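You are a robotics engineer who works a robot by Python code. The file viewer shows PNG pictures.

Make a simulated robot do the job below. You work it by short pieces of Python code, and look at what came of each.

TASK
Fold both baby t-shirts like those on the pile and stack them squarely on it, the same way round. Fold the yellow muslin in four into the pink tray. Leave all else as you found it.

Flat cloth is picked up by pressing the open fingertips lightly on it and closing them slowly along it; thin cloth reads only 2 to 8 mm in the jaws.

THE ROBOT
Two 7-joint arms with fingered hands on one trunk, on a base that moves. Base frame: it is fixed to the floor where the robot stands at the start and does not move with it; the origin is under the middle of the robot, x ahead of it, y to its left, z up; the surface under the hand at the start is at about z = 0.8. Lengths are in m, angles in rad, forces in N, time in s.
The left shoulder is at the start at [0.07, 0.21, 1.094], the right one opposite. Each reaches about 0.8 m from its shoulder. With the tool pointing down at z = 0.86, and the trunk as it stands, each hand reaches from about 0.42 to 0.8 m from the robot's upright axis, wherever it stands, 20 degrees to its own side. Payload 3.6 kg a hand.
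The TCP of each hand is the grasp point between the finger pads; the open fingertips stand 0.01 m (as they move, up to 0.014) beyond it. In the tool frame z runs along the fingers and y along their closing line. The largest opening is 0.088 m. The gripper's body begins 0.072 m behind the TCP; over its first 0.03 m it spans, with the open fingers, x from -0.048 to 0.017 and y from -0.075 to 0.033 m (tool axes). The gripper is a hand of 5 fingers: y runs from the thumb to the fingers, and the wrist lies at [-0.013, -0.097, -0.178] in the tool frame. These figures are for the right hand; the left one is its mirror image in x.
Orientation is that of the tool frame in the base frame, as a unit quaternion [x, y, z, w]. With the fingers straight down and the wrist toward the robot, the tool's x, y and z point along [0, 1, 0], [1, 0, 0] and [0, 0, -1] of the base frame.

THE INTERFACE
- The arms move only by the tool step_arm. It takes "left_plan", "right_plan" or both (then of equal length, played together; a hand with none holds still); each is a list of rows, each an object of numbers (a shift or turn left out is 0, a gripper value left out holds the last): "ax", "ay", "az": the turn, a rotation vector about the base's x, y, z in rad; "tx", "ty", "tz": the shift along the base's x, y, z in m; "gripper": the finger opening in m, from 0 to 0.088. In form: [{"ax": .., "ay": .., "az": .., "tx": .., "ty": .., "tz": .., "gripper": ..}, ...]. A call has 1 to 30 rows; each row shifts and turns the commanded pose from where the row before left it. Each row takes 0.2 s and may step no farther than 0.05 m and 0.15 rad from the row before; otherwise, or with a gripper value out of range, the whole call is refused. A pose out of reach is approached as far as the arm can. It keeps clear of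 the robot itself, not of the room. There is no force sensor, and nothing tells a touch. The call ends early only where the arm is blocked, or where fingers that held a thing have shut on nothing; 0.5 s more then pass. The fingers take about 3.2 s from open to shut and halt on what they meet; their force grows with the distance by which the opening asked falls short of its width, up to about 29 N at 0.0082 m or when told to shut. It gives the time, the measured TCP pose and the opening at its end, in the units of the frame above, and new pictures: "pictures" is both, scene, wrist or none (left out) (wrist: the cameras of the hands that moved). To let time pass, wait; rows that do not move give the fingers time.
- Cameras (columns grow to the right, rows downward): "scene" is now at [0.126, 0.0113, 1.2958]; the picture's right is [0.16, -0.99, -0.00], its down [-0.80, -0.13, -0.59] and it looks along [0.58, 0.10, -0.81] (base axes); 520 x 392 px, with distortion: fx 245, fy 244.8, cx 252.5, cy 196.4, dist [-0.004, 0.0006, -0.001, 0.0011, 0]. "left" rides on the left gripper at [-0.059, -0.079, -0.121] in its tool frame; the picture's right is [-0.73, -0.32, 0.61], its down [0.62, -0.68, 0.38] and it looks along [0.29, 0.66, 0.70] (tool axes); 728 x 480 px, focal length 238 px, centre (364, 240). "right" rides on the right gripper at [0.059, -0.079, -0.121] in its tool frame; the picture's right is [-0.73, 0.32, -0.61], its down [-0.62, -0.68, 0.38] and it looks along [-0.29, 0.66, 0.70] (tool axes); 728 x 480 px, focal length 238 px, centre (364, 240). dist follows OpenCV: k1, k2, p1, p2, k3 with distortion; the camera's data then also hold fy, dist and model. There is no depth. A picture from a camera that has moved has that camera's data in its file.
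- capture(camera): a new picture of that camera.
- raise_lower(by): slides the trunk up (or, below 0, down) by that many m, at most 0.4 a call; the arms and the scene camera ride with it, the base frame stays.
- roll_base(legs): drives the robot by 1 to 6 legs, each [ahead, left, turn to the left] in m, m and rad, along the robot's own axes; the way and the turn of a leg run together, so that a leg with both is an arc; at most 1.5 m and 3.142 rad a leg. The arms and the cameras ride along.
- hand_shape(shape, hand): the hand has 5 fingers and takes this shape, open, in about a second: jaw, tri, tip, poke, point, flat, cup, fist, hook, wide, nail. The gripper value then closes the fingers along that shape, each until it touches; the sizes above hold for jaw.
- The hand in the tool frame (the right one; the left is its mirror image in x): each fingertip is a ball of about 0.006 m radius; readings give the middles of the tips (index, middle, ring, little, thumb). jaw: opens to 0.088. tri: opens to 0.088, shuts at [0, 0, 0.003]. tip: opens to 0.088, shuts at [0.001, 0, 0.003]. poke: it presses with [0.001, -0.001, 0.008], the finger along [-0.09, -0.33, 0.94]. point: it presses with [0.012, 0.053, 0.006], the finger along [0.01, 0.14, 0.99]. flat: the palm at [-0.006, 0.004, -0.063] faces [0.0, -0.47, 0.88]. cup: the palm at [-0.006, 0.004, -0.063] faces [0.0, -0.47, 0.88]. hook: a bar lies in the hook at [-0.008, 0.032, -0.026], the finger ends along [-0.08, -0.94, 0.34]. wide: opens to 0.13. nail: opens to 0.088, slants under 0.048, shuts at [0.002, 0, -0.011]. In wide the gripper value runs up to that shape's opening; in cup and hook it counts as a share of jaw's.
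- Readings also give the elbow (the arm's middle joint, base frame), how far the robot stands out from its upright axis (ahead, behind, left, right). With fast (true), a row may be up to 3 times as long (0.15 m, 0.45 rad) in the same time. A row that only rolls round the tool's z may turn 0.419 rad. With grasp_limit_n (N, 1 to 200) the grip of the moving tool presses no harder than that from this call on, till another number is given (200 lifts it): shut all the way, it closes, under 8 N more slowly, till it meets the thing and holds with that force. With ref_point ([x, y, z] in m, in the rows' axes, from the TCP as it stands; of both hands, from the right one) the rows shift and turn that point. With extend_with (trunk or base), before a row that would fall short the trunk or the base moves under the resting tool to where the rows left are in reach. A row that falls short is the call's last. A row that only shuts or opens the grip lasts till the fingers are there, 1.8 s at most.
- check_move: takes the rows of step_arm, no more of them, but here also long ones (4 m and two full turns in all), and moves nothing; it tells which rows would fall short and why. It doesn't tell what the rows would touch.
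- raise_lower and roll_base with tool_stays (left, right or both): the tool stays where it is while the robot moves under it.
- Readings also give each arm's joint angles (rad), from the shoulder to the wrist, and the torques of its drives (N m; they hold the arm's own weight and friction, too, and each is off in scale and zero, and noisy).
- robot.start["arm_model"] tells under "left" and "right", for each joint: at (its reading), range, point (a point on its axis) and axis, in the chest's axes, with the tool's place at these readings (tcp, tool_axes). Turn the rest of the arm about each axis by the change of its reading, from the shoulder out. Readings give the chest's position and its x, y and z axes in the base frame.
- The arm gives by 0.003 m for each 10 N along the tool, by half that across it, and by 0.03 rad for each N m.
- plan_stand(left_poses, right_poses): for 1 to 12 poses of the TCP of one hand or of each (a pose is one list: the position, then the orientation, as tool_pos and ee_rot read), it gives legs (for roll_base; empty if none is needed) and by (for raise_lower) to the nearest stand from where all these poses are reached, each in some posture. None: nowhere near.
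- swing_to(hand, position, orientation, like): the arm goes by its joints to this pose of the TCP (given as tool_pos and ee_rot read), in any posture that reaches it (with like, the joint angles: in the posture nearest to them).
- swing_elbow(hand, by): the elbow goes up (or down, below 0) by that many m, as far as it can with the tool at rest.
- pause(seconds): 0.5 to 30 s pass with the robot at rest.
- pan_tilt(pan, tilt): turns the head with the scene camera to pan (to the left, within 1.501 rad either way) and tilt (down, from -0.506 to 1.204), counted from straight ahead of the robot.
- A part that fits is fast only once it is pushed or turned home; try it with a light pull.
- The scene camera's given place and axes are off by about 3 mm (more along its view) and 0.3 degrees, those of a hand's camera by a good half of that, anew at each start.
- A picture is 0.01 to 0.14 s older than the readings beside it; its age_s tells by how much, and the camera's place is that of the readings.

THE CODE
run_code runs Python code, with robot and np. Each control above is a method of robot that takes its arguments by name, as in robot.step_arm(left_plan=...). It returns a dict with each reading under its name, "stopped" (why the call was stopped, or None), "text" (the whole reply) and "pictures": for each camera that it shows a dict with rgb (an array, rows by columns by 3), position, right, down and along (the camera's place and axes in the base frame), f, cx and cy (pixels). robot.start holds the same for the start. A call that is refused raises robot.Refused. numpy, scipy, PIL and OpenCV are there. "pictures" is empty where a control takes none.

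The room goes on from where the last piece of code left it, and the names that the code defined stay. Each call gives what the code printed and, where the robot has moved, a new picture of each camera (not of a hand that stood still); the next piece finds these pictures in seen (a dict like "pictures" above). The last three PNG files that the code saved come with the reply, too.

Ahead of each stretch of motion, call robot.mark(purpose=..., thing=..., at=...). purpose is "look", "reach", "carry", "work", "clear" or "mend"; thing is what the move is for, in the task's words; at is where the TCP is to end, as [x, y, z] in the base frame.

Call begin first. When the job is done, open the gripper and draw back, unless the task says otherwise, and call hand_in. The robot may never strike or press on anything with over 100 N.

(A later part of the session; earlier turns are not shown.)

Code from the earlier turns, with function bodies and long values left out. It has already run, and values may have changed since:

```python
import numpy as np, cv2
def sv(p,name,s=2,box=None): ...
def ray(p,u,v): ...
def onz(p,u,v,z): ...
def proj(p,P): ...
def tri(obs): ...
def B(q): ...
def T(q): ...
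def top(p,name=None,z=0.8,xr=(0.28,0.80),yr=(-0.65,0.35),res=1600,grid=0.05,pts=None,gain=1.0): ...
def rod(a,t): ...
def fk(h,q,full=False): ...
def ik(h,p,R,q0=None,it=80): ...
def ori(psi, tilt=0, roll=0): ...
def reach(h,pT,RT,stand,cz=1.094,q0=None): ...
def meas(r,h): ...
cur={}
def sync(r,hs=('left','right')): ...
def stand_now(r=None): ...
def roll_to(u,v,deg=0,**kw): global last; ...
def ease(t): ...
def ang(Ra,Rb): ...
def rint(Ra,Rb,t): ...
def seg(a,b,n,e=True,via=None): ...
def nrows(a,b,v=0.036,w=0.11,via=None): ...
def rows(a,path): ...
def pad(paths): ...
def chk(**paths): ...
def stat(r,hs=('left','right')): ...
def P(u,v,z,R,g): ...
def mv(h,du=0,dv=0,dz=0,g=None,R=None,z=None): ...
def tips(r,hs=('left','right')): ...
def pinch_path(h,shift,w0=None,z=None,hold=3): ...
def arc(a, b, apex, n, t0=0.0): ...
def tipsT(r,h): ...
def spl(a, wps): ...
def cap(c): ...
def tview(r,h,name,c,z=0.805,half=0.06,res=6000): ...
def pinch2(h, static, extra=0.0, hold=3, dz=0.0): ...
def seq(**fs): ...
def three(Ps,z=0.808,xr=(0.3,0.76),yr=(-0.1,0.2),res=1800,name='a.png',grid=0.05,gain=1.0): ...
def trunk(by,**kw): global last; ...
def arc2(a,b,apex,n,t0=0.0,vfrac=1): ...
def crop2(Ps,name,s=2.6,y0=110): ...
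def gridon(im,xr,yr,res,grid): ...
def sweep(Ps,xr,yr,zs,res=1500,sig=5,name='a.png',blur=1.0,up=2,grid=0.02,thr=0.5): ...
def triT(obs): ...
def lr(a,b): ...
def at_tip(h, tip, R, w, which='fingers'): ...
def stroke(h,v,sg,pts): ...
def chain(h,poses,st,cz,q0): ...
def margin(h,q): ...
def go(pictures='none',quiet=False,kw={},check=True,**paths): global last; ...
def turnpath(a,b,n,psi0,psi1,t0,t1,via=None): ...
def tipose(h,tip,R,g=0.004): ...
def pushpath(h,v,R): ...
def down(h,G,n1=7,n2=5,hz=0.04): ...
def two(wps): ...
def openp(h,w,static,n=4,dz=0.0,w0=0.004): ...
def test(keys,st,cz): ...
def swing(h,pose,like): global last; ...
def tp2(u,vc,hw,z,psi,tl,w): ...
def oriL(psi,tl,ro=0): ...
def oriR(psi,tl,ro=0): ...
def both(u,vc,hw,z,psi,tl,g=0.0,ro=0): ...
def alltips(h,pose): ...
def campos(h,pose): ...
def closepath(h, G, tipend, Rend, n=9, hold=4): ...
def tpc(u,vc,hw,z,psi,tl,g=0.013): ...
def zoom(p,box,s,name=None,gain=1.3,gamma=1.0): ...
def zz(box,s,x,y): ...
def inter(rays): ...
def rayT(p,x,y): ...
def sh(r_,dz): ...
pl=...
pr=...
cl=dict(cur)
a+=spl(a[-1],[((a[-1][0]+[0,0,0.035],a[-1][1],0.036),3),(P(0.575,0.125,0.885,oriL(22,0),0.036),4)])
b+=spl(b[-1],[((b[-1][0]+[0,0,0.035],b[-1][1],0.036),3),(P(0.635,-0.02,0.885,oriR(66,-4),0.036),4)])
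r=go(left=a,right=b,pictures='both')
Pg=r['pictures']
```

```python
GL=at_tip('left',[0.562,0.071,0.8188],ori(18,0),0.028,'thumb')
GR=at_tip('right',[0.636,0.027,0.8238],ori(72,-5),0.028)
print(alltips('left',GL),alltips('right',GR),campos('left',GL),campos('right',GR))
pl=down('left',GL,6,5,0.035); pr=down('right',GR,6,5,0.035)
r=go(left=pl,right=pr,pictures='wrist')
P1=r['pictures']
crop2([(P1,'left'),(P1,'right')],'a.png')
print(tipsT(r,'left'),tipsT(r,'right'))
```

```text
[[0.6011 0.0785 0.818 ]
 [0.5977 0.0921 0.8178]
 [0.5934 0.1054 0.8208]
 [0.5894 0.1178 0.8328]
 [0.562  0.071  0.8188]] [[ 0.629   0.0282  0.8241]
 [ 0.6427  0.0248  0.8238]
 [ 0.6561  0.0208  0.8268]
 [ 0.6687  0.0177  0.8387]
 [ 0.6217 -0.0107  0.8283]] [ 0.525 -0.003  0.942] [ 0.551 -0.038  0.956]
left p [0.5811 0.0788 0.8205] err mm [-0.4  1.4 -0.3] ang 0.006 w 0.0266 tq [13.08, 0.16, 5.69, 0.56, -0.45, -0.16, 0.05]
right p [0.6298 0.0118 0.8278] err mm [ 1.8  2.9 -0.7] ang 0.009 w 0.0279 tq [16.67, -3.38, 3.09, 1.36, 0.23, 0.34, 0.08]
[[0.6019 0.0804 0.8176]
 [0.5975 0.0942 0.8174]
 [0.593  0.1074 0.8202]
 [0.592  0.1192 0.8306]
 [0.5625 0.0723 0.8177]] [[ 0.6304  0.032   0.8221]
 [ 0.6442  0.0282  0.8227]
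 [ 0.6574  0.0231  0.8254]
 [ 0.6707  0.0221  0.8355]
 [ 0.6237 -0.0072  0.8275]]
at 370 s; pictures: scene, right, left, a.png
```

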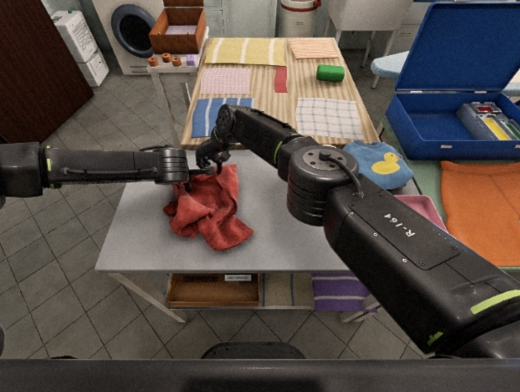

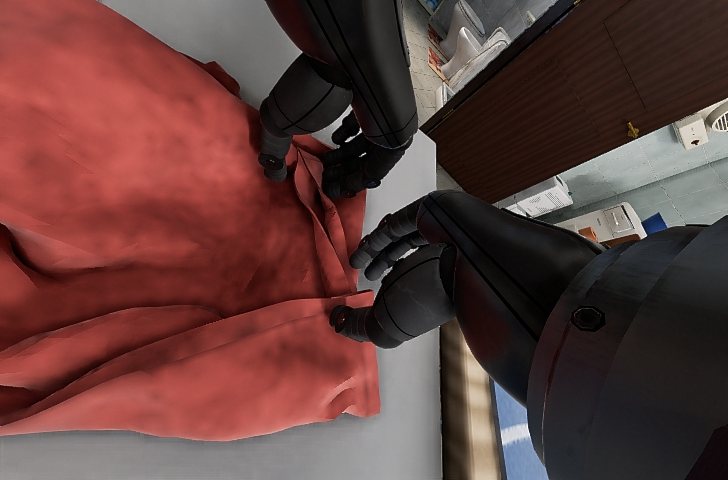

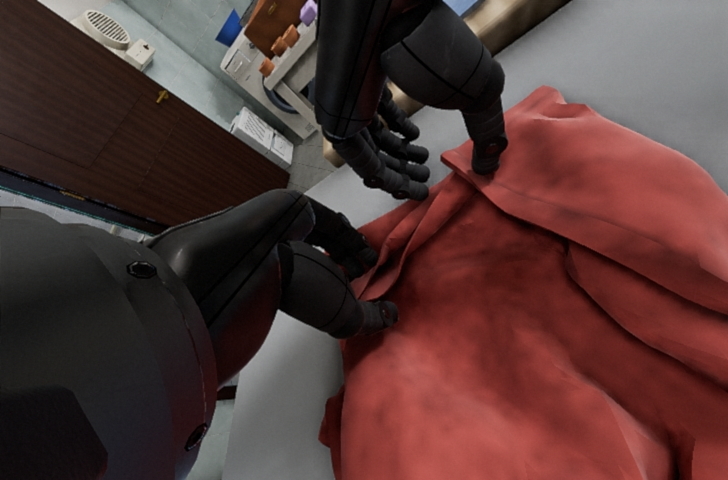

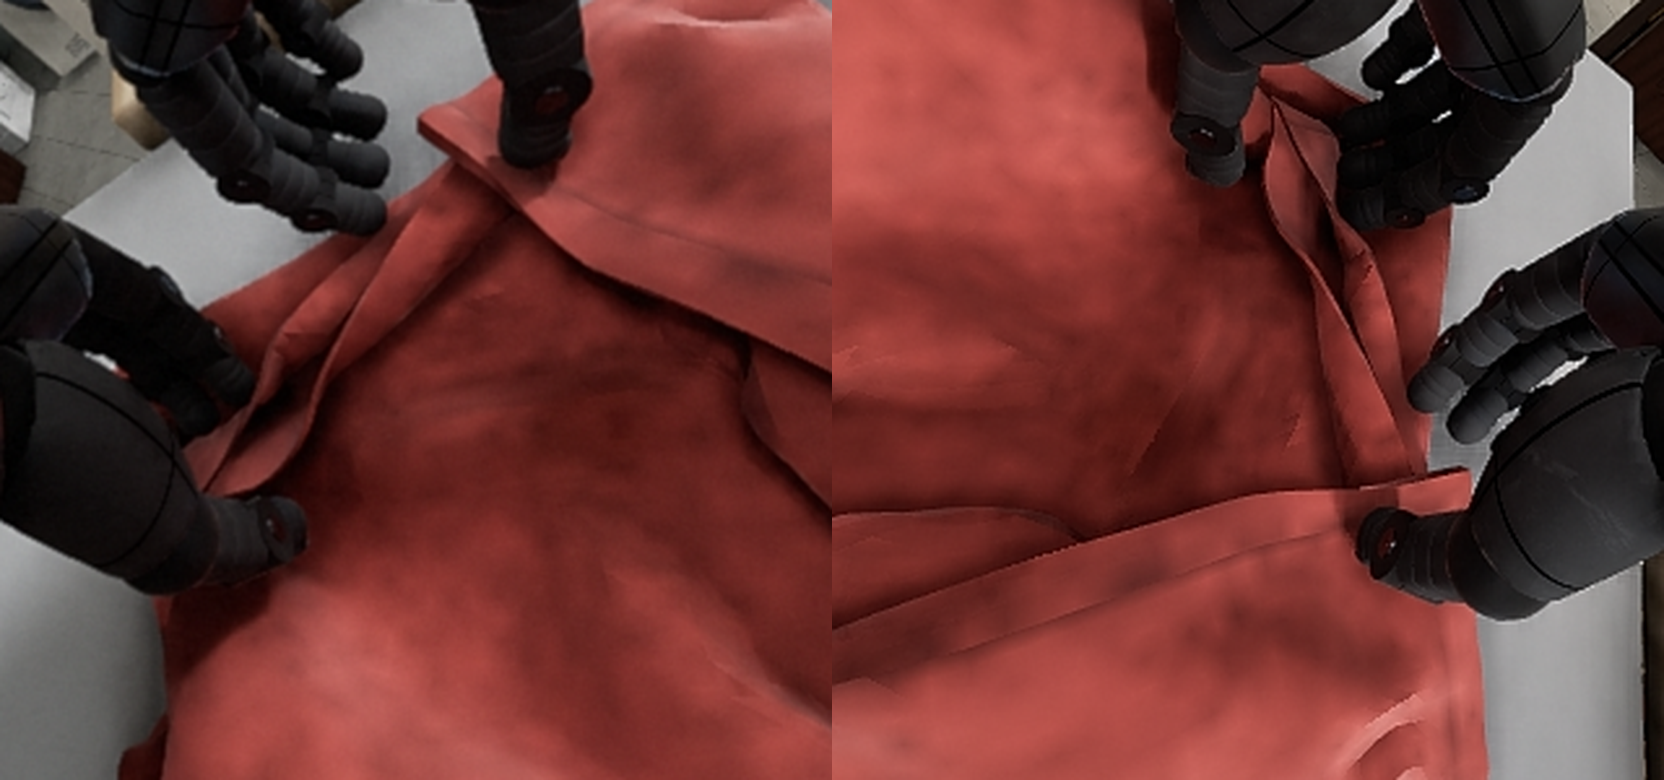

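```python
a=pinch2('left','fingers',extra=-0.003,hold=4); b=pinch2('right','thumb',extra=0.004,hold=4)
r=go(left=a,right=b,kw=dict(grasp_limit_n=10))
robot.mark(purpose='work',thing='red t-shirt',at=B([0.56,0.12,1.15]).tolist())
pl=spl(cur['left'],[(P(0.60,0.095,0.86,ori(8,0),0),4),(P(0.60,0.125,0.94,oriL(14,4),0),6)])
pr=spl(cur['right'],[(P(0.622,-0.025,0.868,oriR(68,-3),0),4),(P(0.60,-0.07,0.94,oriR(58,4),0),6)])
r=go(left=pl,right=pr,pictures='both')
Pg=r['pictures']
zoom(Pg['scene'],(120,80,300,270),5,'a.png',1.5,0.8);
```

```text
left p [0.5903 0.0811 0.8207] err mm [ 0.3  1.  -0.1] ang 0.006 w 0.0 tq [13.57, 0.81, 5.22, 0.35, -0.39, -0.18, 0.03]
right p [ 0.6231 -0.005   0.8288] err mm [0.  1.3 0.3] ang 0.006 w 0.0046 tq [16.57, -1.62, 4.74, 1.27, 0.12, 0.37, 0.04]
left p [0.6001 0.1264 0.9394] err mm [ 0.1  1.4 -0.6] ang 0.003 w 0.0 tq [12.0, -1.61, 6.35, -0.28, -0.31, 0.19, 0.04]
right p [ 0.5997 -0.0691  0.9402] err mm [-0.3  0.9  0.2] ang 0.007 w 0.0037 tq [15.61, -1.22, 7.22, 0.27, -0.06, 0.58, 0.07]
at 377 s; pictures: scene, right, left, a.png
```

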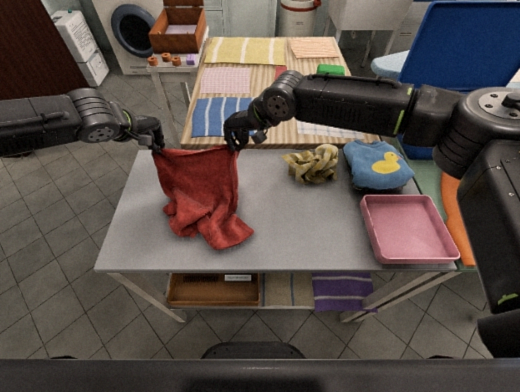

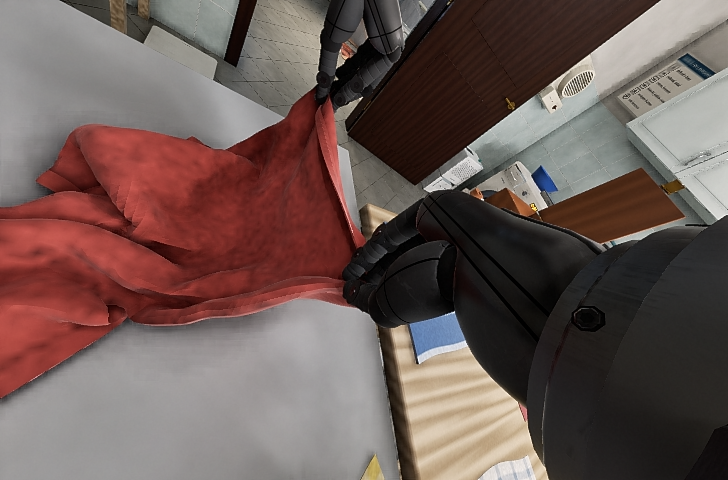

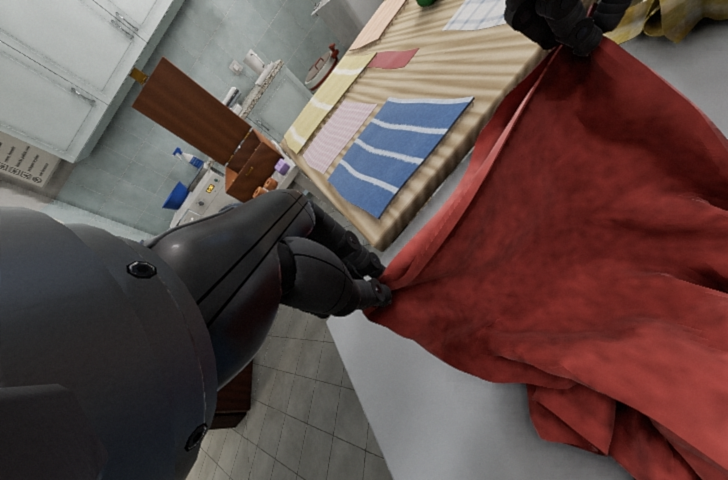

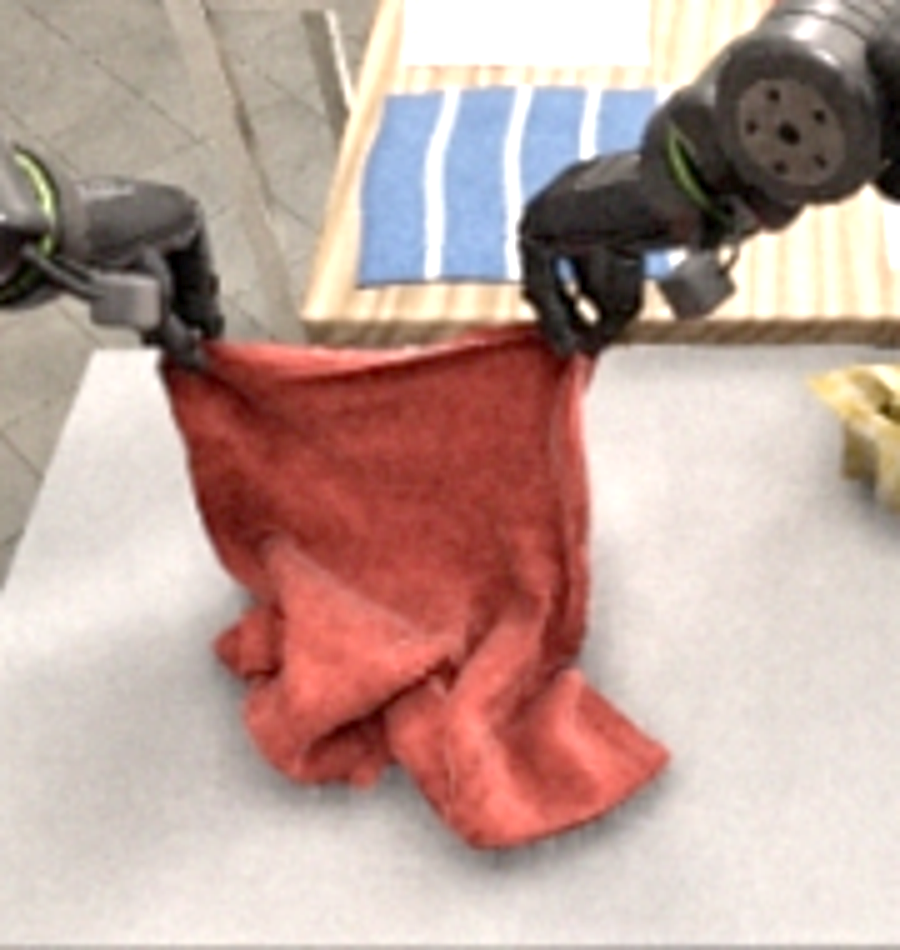

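```python
def pair(u,vc,hw,z,tl,psl=22,psr=50): return P(u,vc+hw,z,oriL(psl,tl),0),P(u,vc-hw,z,oriR(psr,tl),0)
pp=two([(pair(0.55,0.02,0.098,1.05,6,18,55),5),(pair(0.51,-0.02,0.099,1.15,6),5),(pair(0.49,-0.07,0.099,1.18,4),4)])
r=go(**pp,pictures='both')
Pg=r['pictures']
zoom(Pg['scene'],(130,40,360,280),4,'a.png',1.5,0.8);
```

```text
left p [0.4902 0.0296 1.1799] err mm [ 0.2  0.6 -0.1] ang 0.002 w 0.0 tq [9.14, -2.69, 5.43, -2.22, -0.39, 0.32, 0.0]
right p [ 0.4896 -0.1684  1.1806] err mm [-0.4  0.6  0.6] ang 0.008 w 0.0037 tq [12.62, -2.67, 6.59, -1.64, -0.11, 0.41, 0.06]
at 385 s; pictures: scene, right, left, a.png
```

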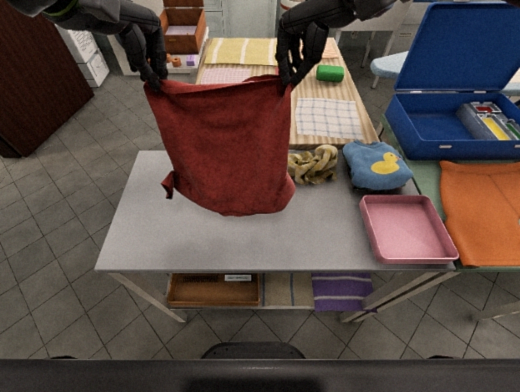

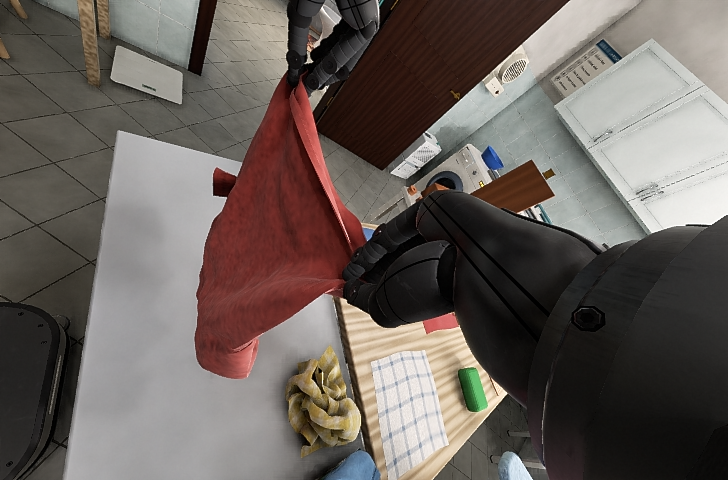

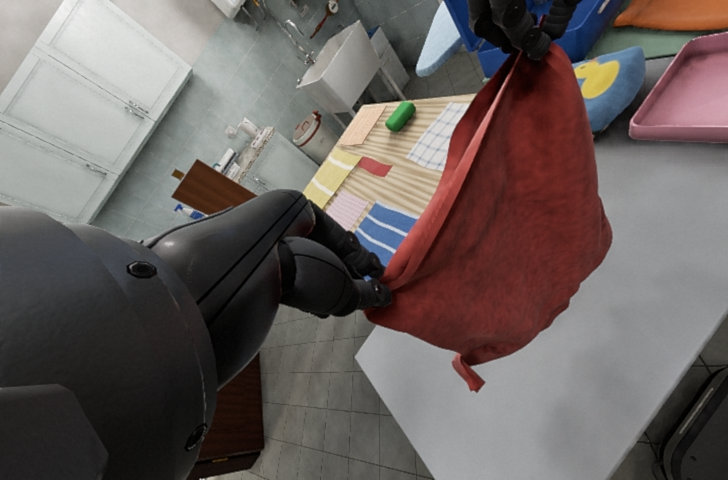

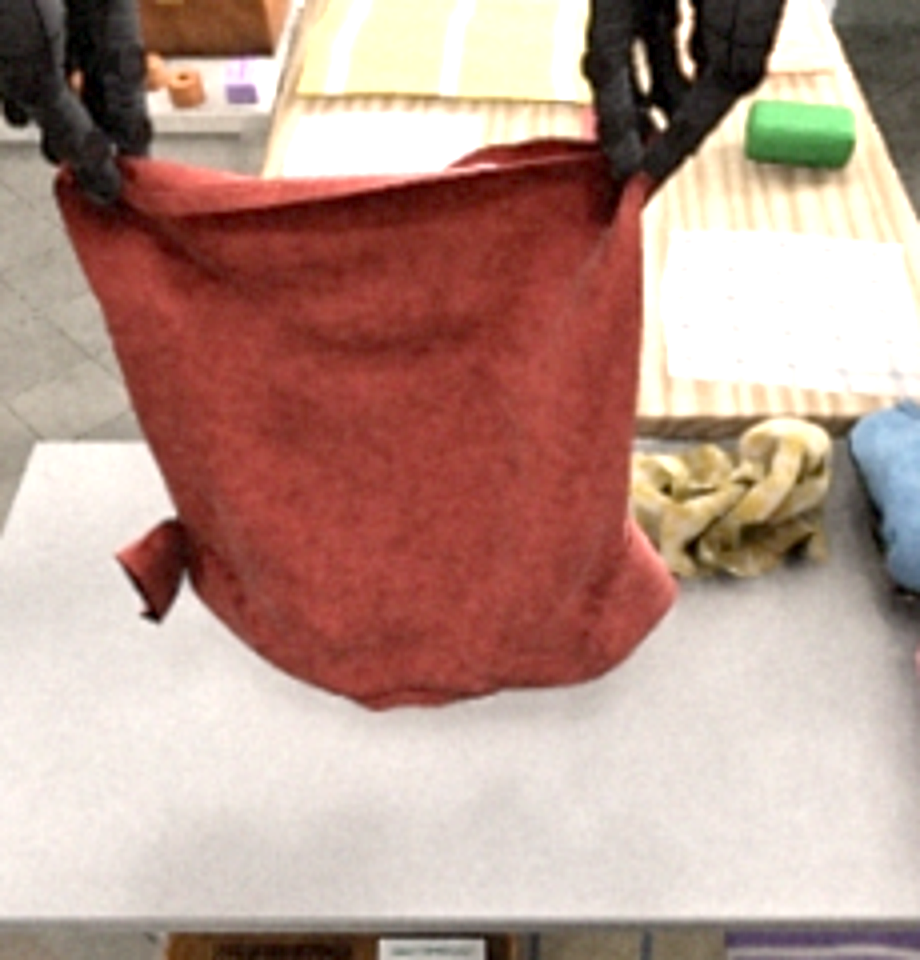

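```python
robot.mark(purpose='work',thing='red t-shirt',at=B([0.67,0.14,0.825]).tolist())
r=roll_to(-0.135,0.04,0)
print(cur['left'][0],cur['right'][0])
pp=two([(pair(0.30,0.048,0.099,1.10,-8,26,50),4),(pair(0.285,0.04,0.099,0.97,-8,28,50),6),(pair(0.34,0.04,0.099,0.885,-4,26,52),5),(pair(0.42,0.04,0.099,0.845,0,22,55),5),(pair(0.485,0.04,0.099,0.830,0,20,58),4)])
r=go(**pp,pictures='both')
Pg=r['pictures']
```

```text
stand [-0.1343  0.0364  0.2292] None
[0.33250388 0.17854817 1.1806    ] [ 0.33344847 -0.01928954  1.1812    ]
left p [0.4862 0.1386 0.8288] err mm [ 1.2 -0.4 -1.2] ang 0.005 w 0.0 tq [15.48, -0.16, 5.35, -0.77, -0.22, 0.24, 0.02]
right p [ 0.4863 -0.0598  0.8292] err mm [ 1.3 -0.8 -0.8] ang 0.004 w 0.0037 tq [16.39, -0.36, 6.28, 1.14, 0.13, 0.48, 0.06]
at 395 s; pictures: scene, right, left
```

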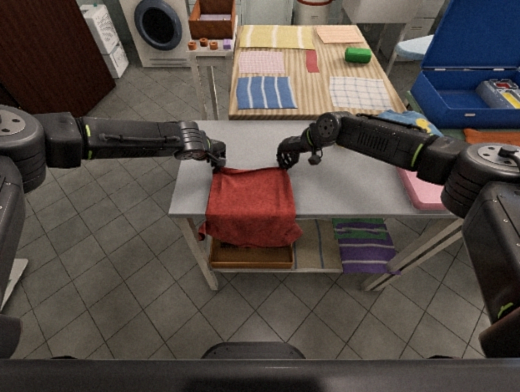

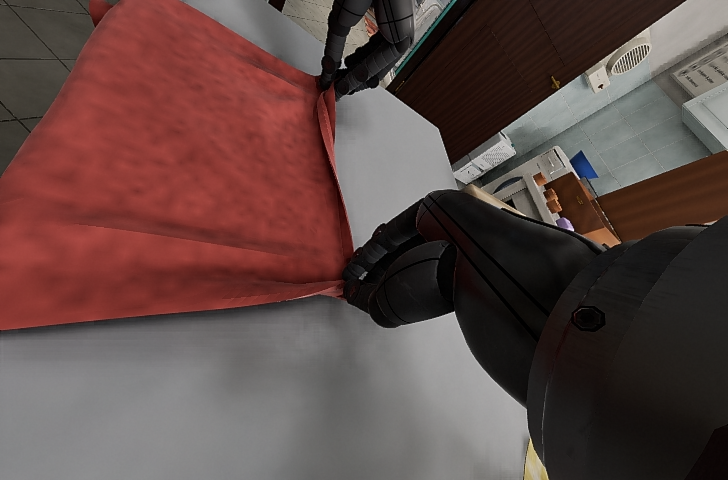

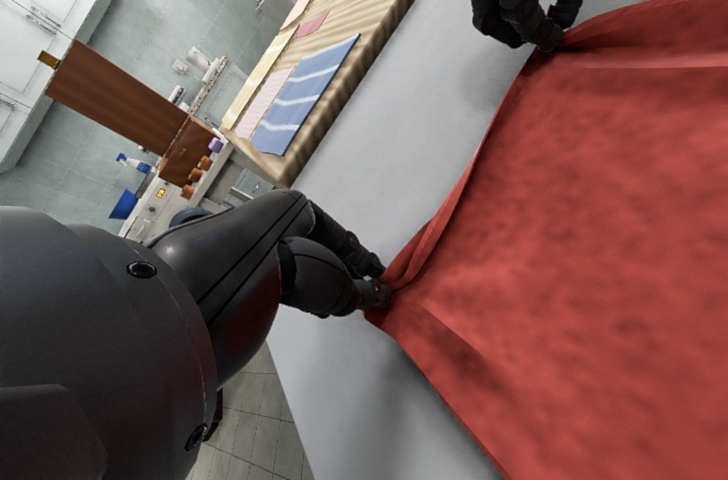

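```python
r=roll_to(0.035,0.04,0)
Pg={c:cap(c) for c in ('scene','left','right')}
print(cur['left'][0],cur['right'][0],r['left_grip_width'],r['right_grip_width'])
top(Pg['scene'],'a.png',z=0.808,xr=(0.3,0.74),yr=(-0.22,0.28),res=2200,grid=0.05,gain=1.3);
```

```text
stand [ 0.0361  0.0388 -0.0573] None
[0.65602369 0.13839714 0.828     ] [ 0.65575685 -0.05932898  0.8284    ] 0.0 0.0037
at 402 s; pictures: scene, right, left, a.png
```

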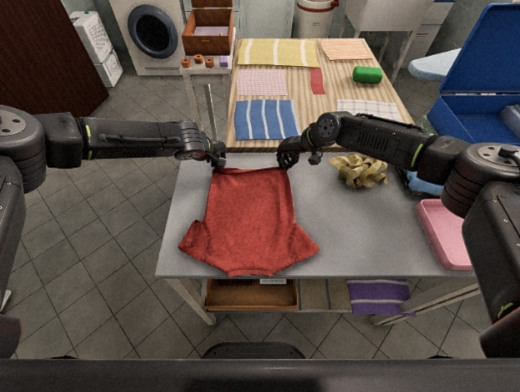

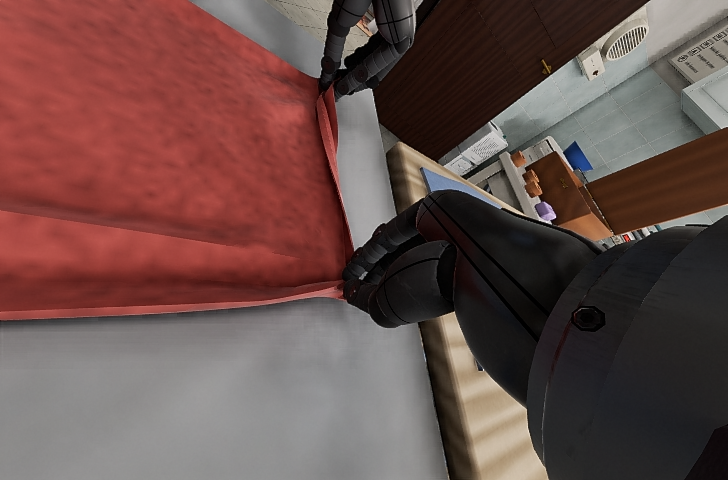

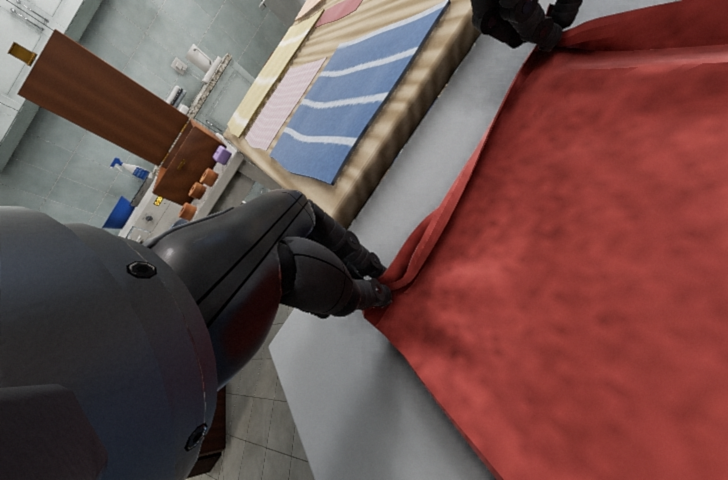

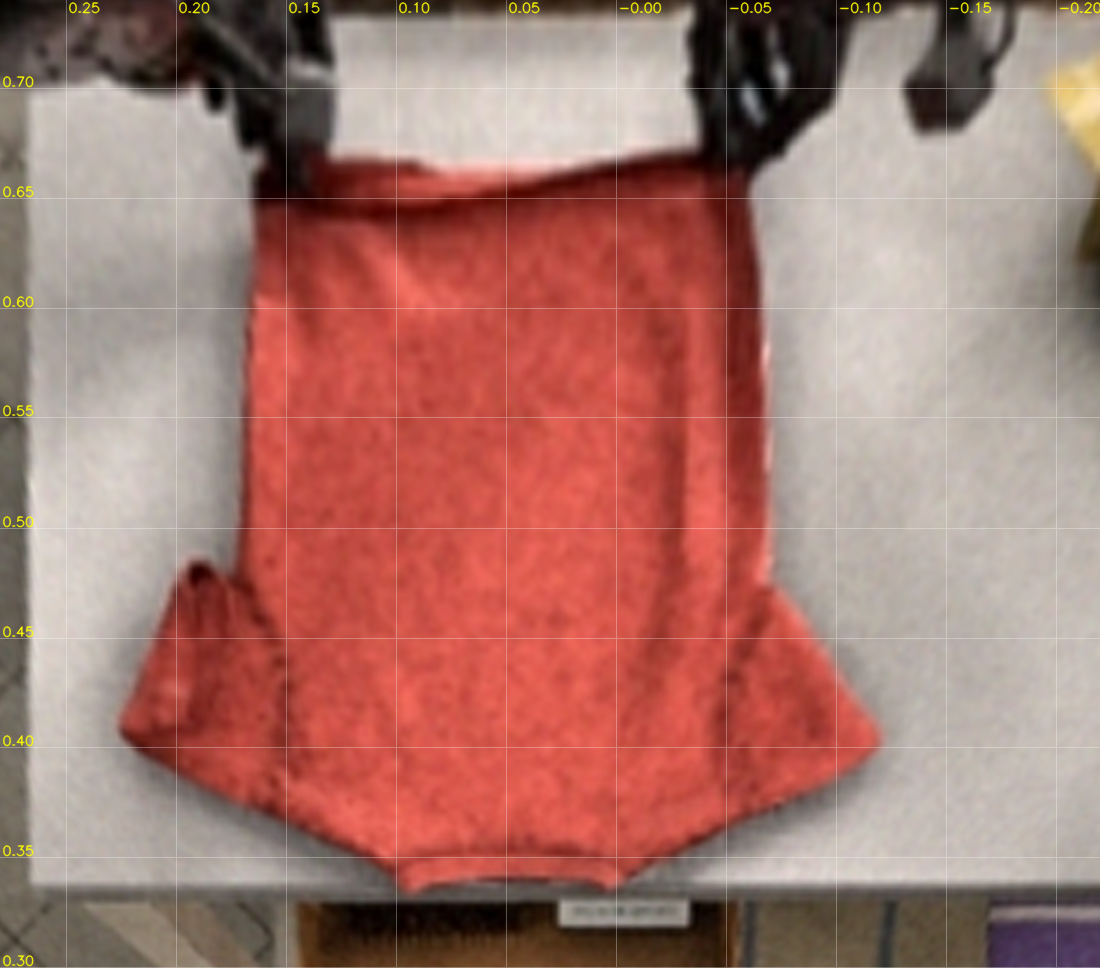

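```python
pl=seg(cur['left'],P(0.670,0.141,0.815,oriL(20,-8),0),4); pr=seg(cur['right'],P(0.670,-0.062,0.820,oriR(62,0),0),4)
r=go(left=pl,right=pr)
robot.mark(purpose='clear',thing='red t-shirt',at=B([0.69,0.14,0.86]).tolist())
t1=at_tip('left',[0.664,0.143,0.8135],oriL(20,0),0.016,'thumb'); t2=at_tip('left',[0.684,0.139,0.8125],oriL(20,8),0.016,'thumb')
pl=spl(cur['left'],[(t1,3),(t2,3),(P(0.69,0.13,0.865,oriL(24,6),0.026),3)])
r=go(left=pl,quiet=True)
robot.mark(purpose='reach',thing='red t-shirt',at=B([0.42,-0.11,0.81]).tolist())
pl=turnpath(cur['left'],P(0.425,-0.085,0.875,oriL(84,4),0.03),14,-24,-84,6,4,via=[0.50,0.10,0.90])
r=go(left=pl,pictures='both')
Pg={c:cap(c) for c in ('scene','left','right')}
print(r['left_joint angles'])
three([Pg['left'],Pg['right'],Pg['scene']],z=0.81,xr=(0.32,0.72),yr=(-0.18,0.10),res=2200,grid=0.02,gain=1.3)
```

```text
left p [0.6694 0.1406 0.8158] err mm [-0.6 -0.4  0.8] ang 0.003 w 0.0 tq [15.54, 0.03, 4.71, -1.24, -0.18, 0.13, 0.02]
right p [ 0.6687 -0.062   0.8203] err mm [-1.3 -0.   0.3] ang 0.006 w 0.0037 tq [16.61, -0.21, 5.99, 1.35, 0.19, 0.41, 0.06]
left p [ 0.425  -0.0859  0.8763] err mm [ 0.  -0.9  1.3] ang 0.002 w 0.0297 tq [12.61, 1.14, 5.72, 0.22, -0.14, 0.39, 0.1]
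[1.742, 0.148, -2.14, 1.836, 1.237, -0.312, 0.471]
at 413 s; pictures: scene, right, left, a.png
```

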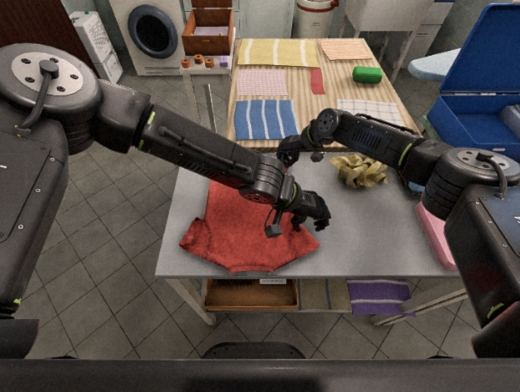

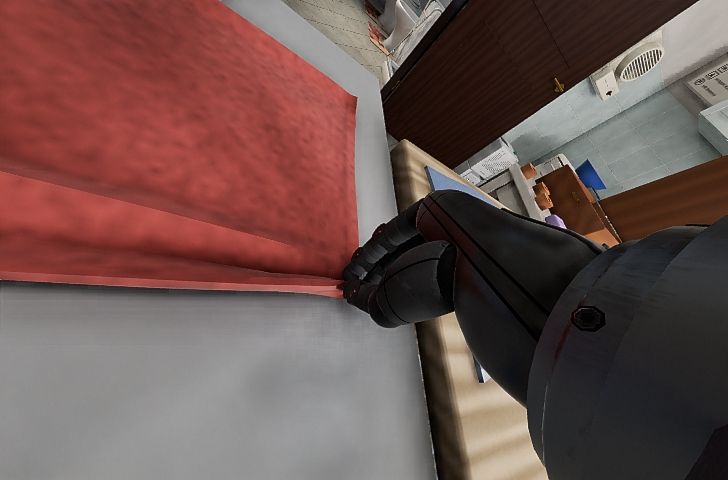

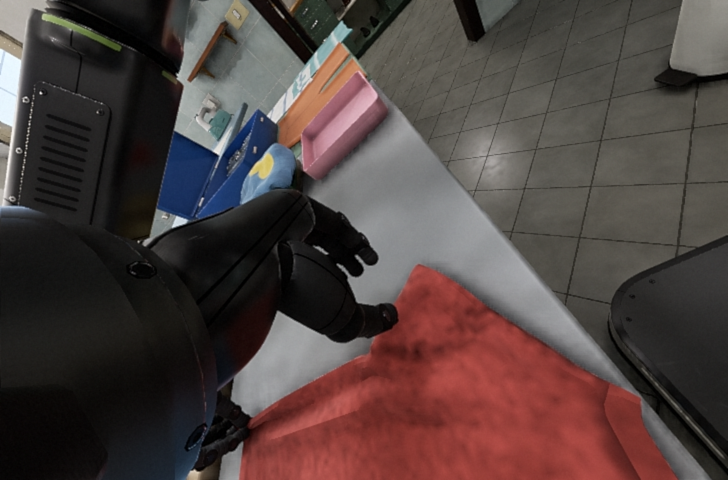

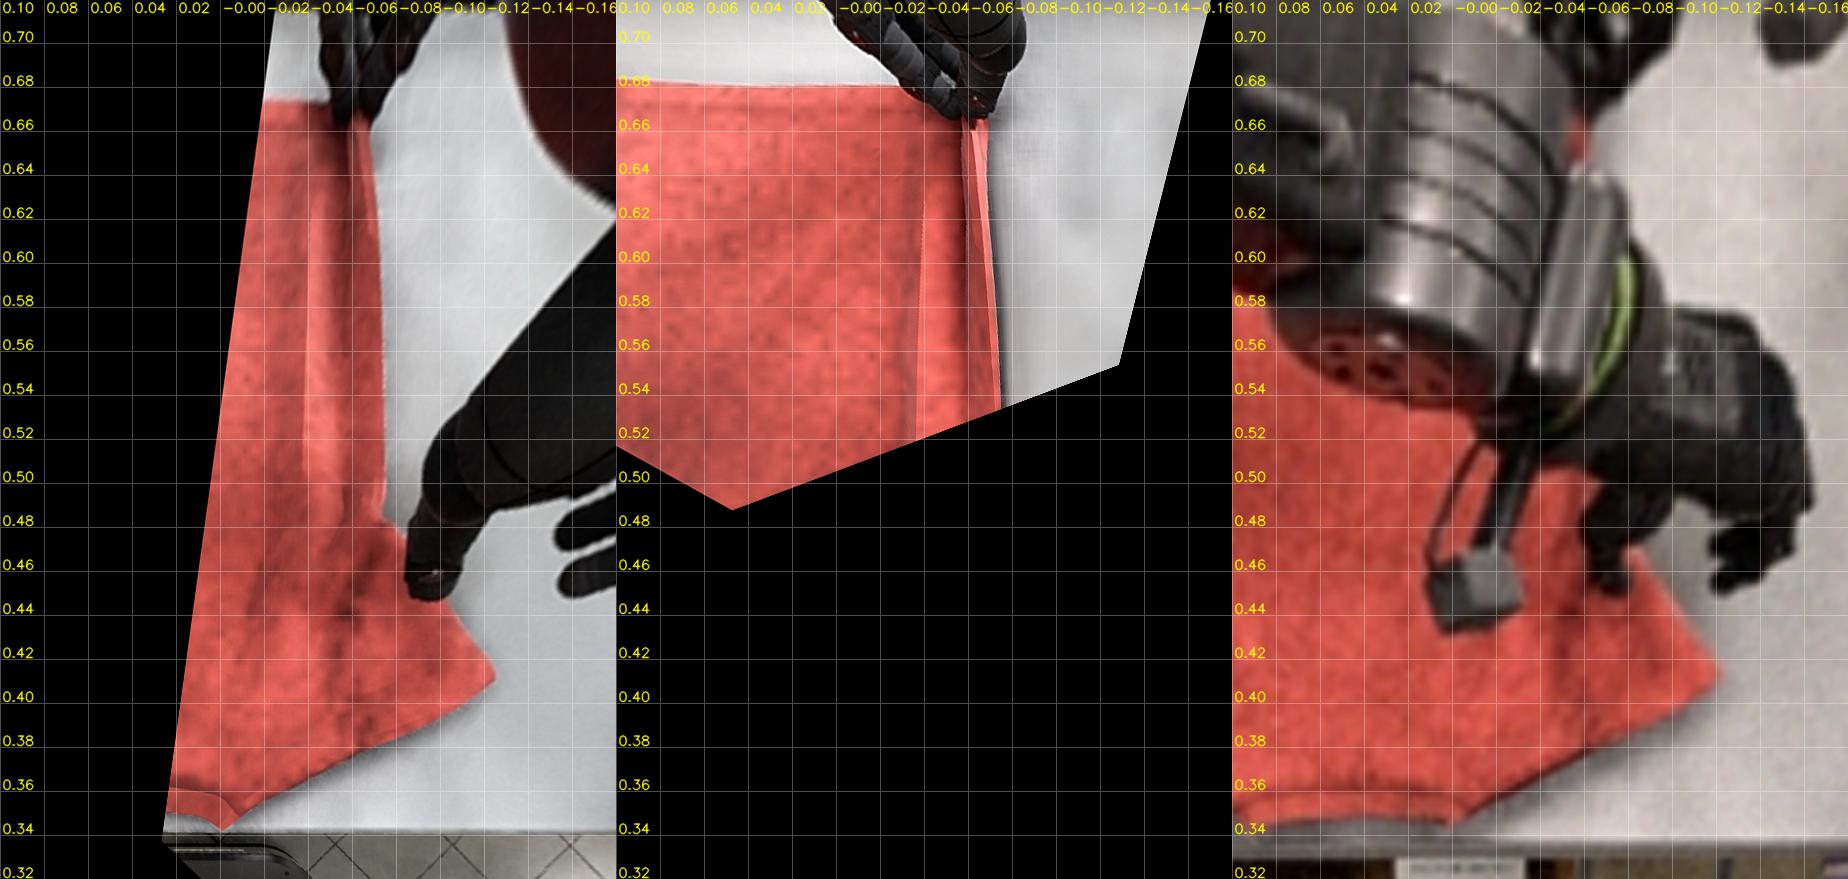

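```python
G=at_tip('left',[0.432,-0.121,0.8064],oriL(74,-3),0.03)
print(alltips('left',G))
r=go(left=down('left',G,4,4,0.025))
print(tipsT(r,'left'))
robot.mark(purpose='work',thing='red t-shirt',at=B([0.425,0.022,0.825]).tolist())
r=go(left=pinch2('left','thumb',extra=0.008,hold=4),kw=dict(grasp_limit_n=10))
El=P(0.426,0.020,0.827,oriL(86,14),0); Er=P(0.668,0.000,0.821,oriR(68,-14),0)
pl=arc(cur['left'],El,0.864,13,0.1); pr=arc(cur['right'],Er,0.840,13,0.1)
r=go(left=pl[:9],right=pr[:9],pictures='both')
print(r['left_joint angles'])
Pg=r['pictures']
three([Pg['left'],Pg['right'],Pg['scene']],z=0.812,xr=(0.32,0.72),yr=(-0.10,0.18),res=2200,grid=0.02,gain=1.3)
```

```text
[[ 0.425  -0.122   0.8067]
 [ 0.4387 -0.1191  0.8064]
 [ 0.4522 -0.1154  0.8094]
 [ 0.4649 -0.1124  0.8214]
 [ 0.4184 -0.0808  0.8096]]
left p [ 0.4235 -0.1021  0.8121] err mm [-0.9 -0.5  1.6] ang 0.004 w 0.0297 tq [12.23, -0.51, 5.17, 0.42, -0.08, 0.25, 0.0]
[[ 0.4243 -0.1235  0.8078]
 [ 0.439  -0.1196  0.8077]
 [ 0.4516 -0.1171  0.8107]
 [ 0.4639 -0.1145  0.8215]
 [ 0.4172 -0.082   0.8112]]
left p [ 0.4199 -0.0905  0.8117] err mm [-0.9 -1.5  1.2] ang 0.004 w 0.009 tq [12.53, 0.25, 4.91, 0.93, -0.1, 0.14, 0.01]
left p [4.252e-01 5.000e-04 8.604e-01] err mm [0.2 0.4 1.2] ang 0.003 w 0.0081 tq [12.93, -0.16, 5.39, 0.89, 0.01, 0.4, 0.07]
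right p [ 0.6675 -0.0107  0.8376] err mm [-0.9  0.6  0.9] ang 0.006 w 0.0037 tq [17.06, -0.64, 5.49, 1.11, 0.17, 0.39, 0.07]
[1.644, 0.492, -2.143, 2.014, 1.075, -0.278, 0.38]
at 420 s; pictures: scene, right, left, a.png
```

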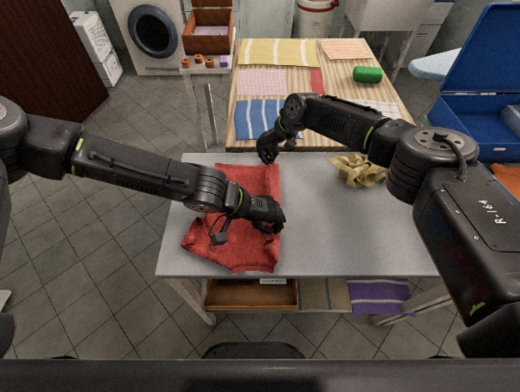

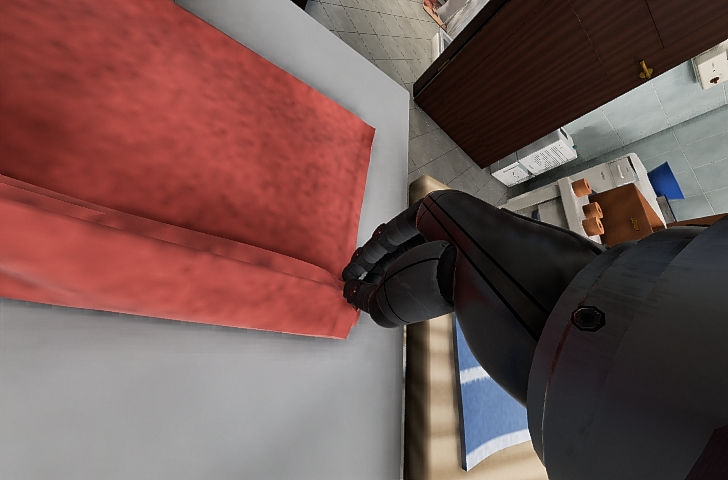

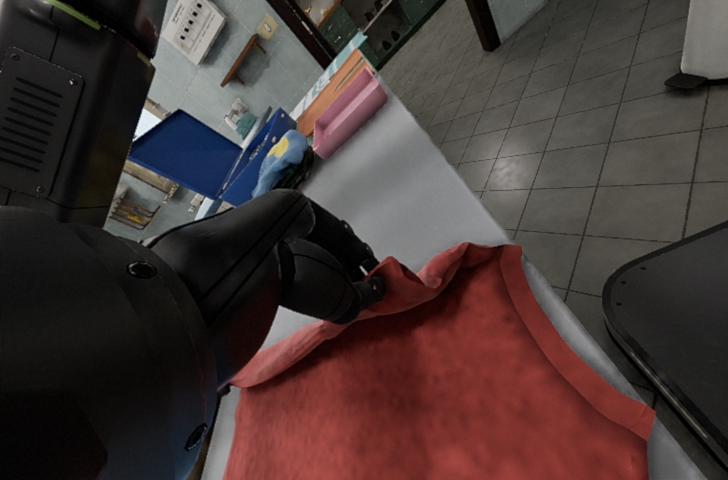

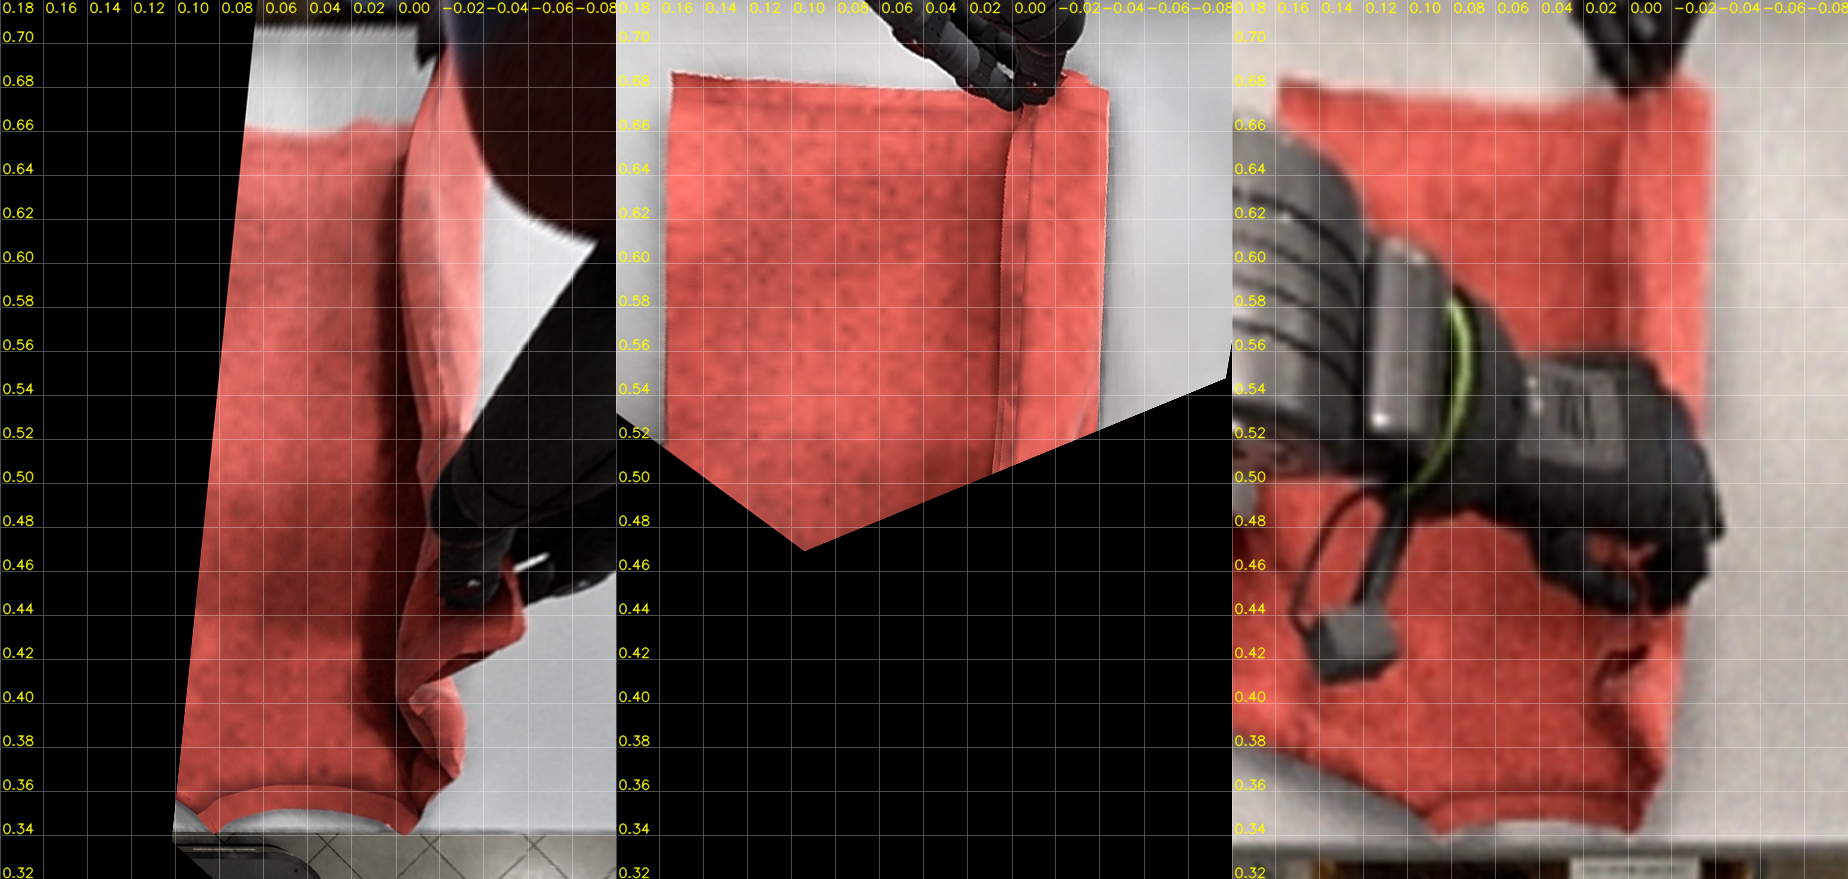

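```python
El=P(0.426,0.017,0.827,oriL(86,14),0); Er=P(0.668,-0.003,0.821,oriR(68,-14),0)
r=go(left=seg(cur['left'],El,4,via=cur['left'][0]+[0,0.014,-0.008]),right=seg(cur['right'],Er,4))
robot.mark(purpose='clear',thing='red t-shirt',at=B([0.425,0.04,0.87]).tolist())
a=openp('left',0.036,'fingers',n=6,dz=0.003,w0=0.008); b=openp('right',0.036,'thumb',n=6,dz=0.004)
a+=seg(a[-1],(a[-1][0]+[0,0.0,0.035],oriL(86,6),0.036),4)
b+=seg(b[-1],(b[-1][0]+[0,0.012,0.045],b[-1][1],0.036),4)
r=go(left=a,right=b,pictures='both')
print(r['left_joint angles'])
Pg=r['pictures']
crop2([(Pg,'left'),(Pg,'right')],'b.png')
three([Pg['left'],Pg['right'],Pg['scene']],z=0.815,xr=(0.32,0.72),yr=(-0.10,0.18),res=2200,grid=0.02,gain=1.3)
```

```text
left p [0.4261 0.0166 0.8281] err mm [ 0.1 -0.4  1.1] ang 0.002 w 0.0081 tq [12.19, -0.13, 5.19, 0.82, -0.06, 0.43, 0.05]
right p [ 0.6675 -0.0025  0.822 ] err mm [-0.5  0.5  1. ] ang 0.003 w 0.0037 tq [17.53, -0.8, 4.82, 0.99, 0.17, 0.3, 0.06]
left p [0.4249 0.0304 0.8661] err mm [-0.1 -0.6  1.1] ang 0.003 w 0.035 tq [12.58, 0.04, 4.5, 0.06, 0.0, 0.39, 0.06]
right p [0.6729 0.0236 0.8707] err mm [-1.1 -0.2  0.7] ang 0.004 w 0.035 tq [18.17, -1.82, 5.1, 0.32, 0.26, 0.2, 0.0]
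[1.906, 0.384, -2.438, 2.032, 1.203, -0.03, 0.358]
at 425 s; pictures: scene, right, left, b.png, a.png
```

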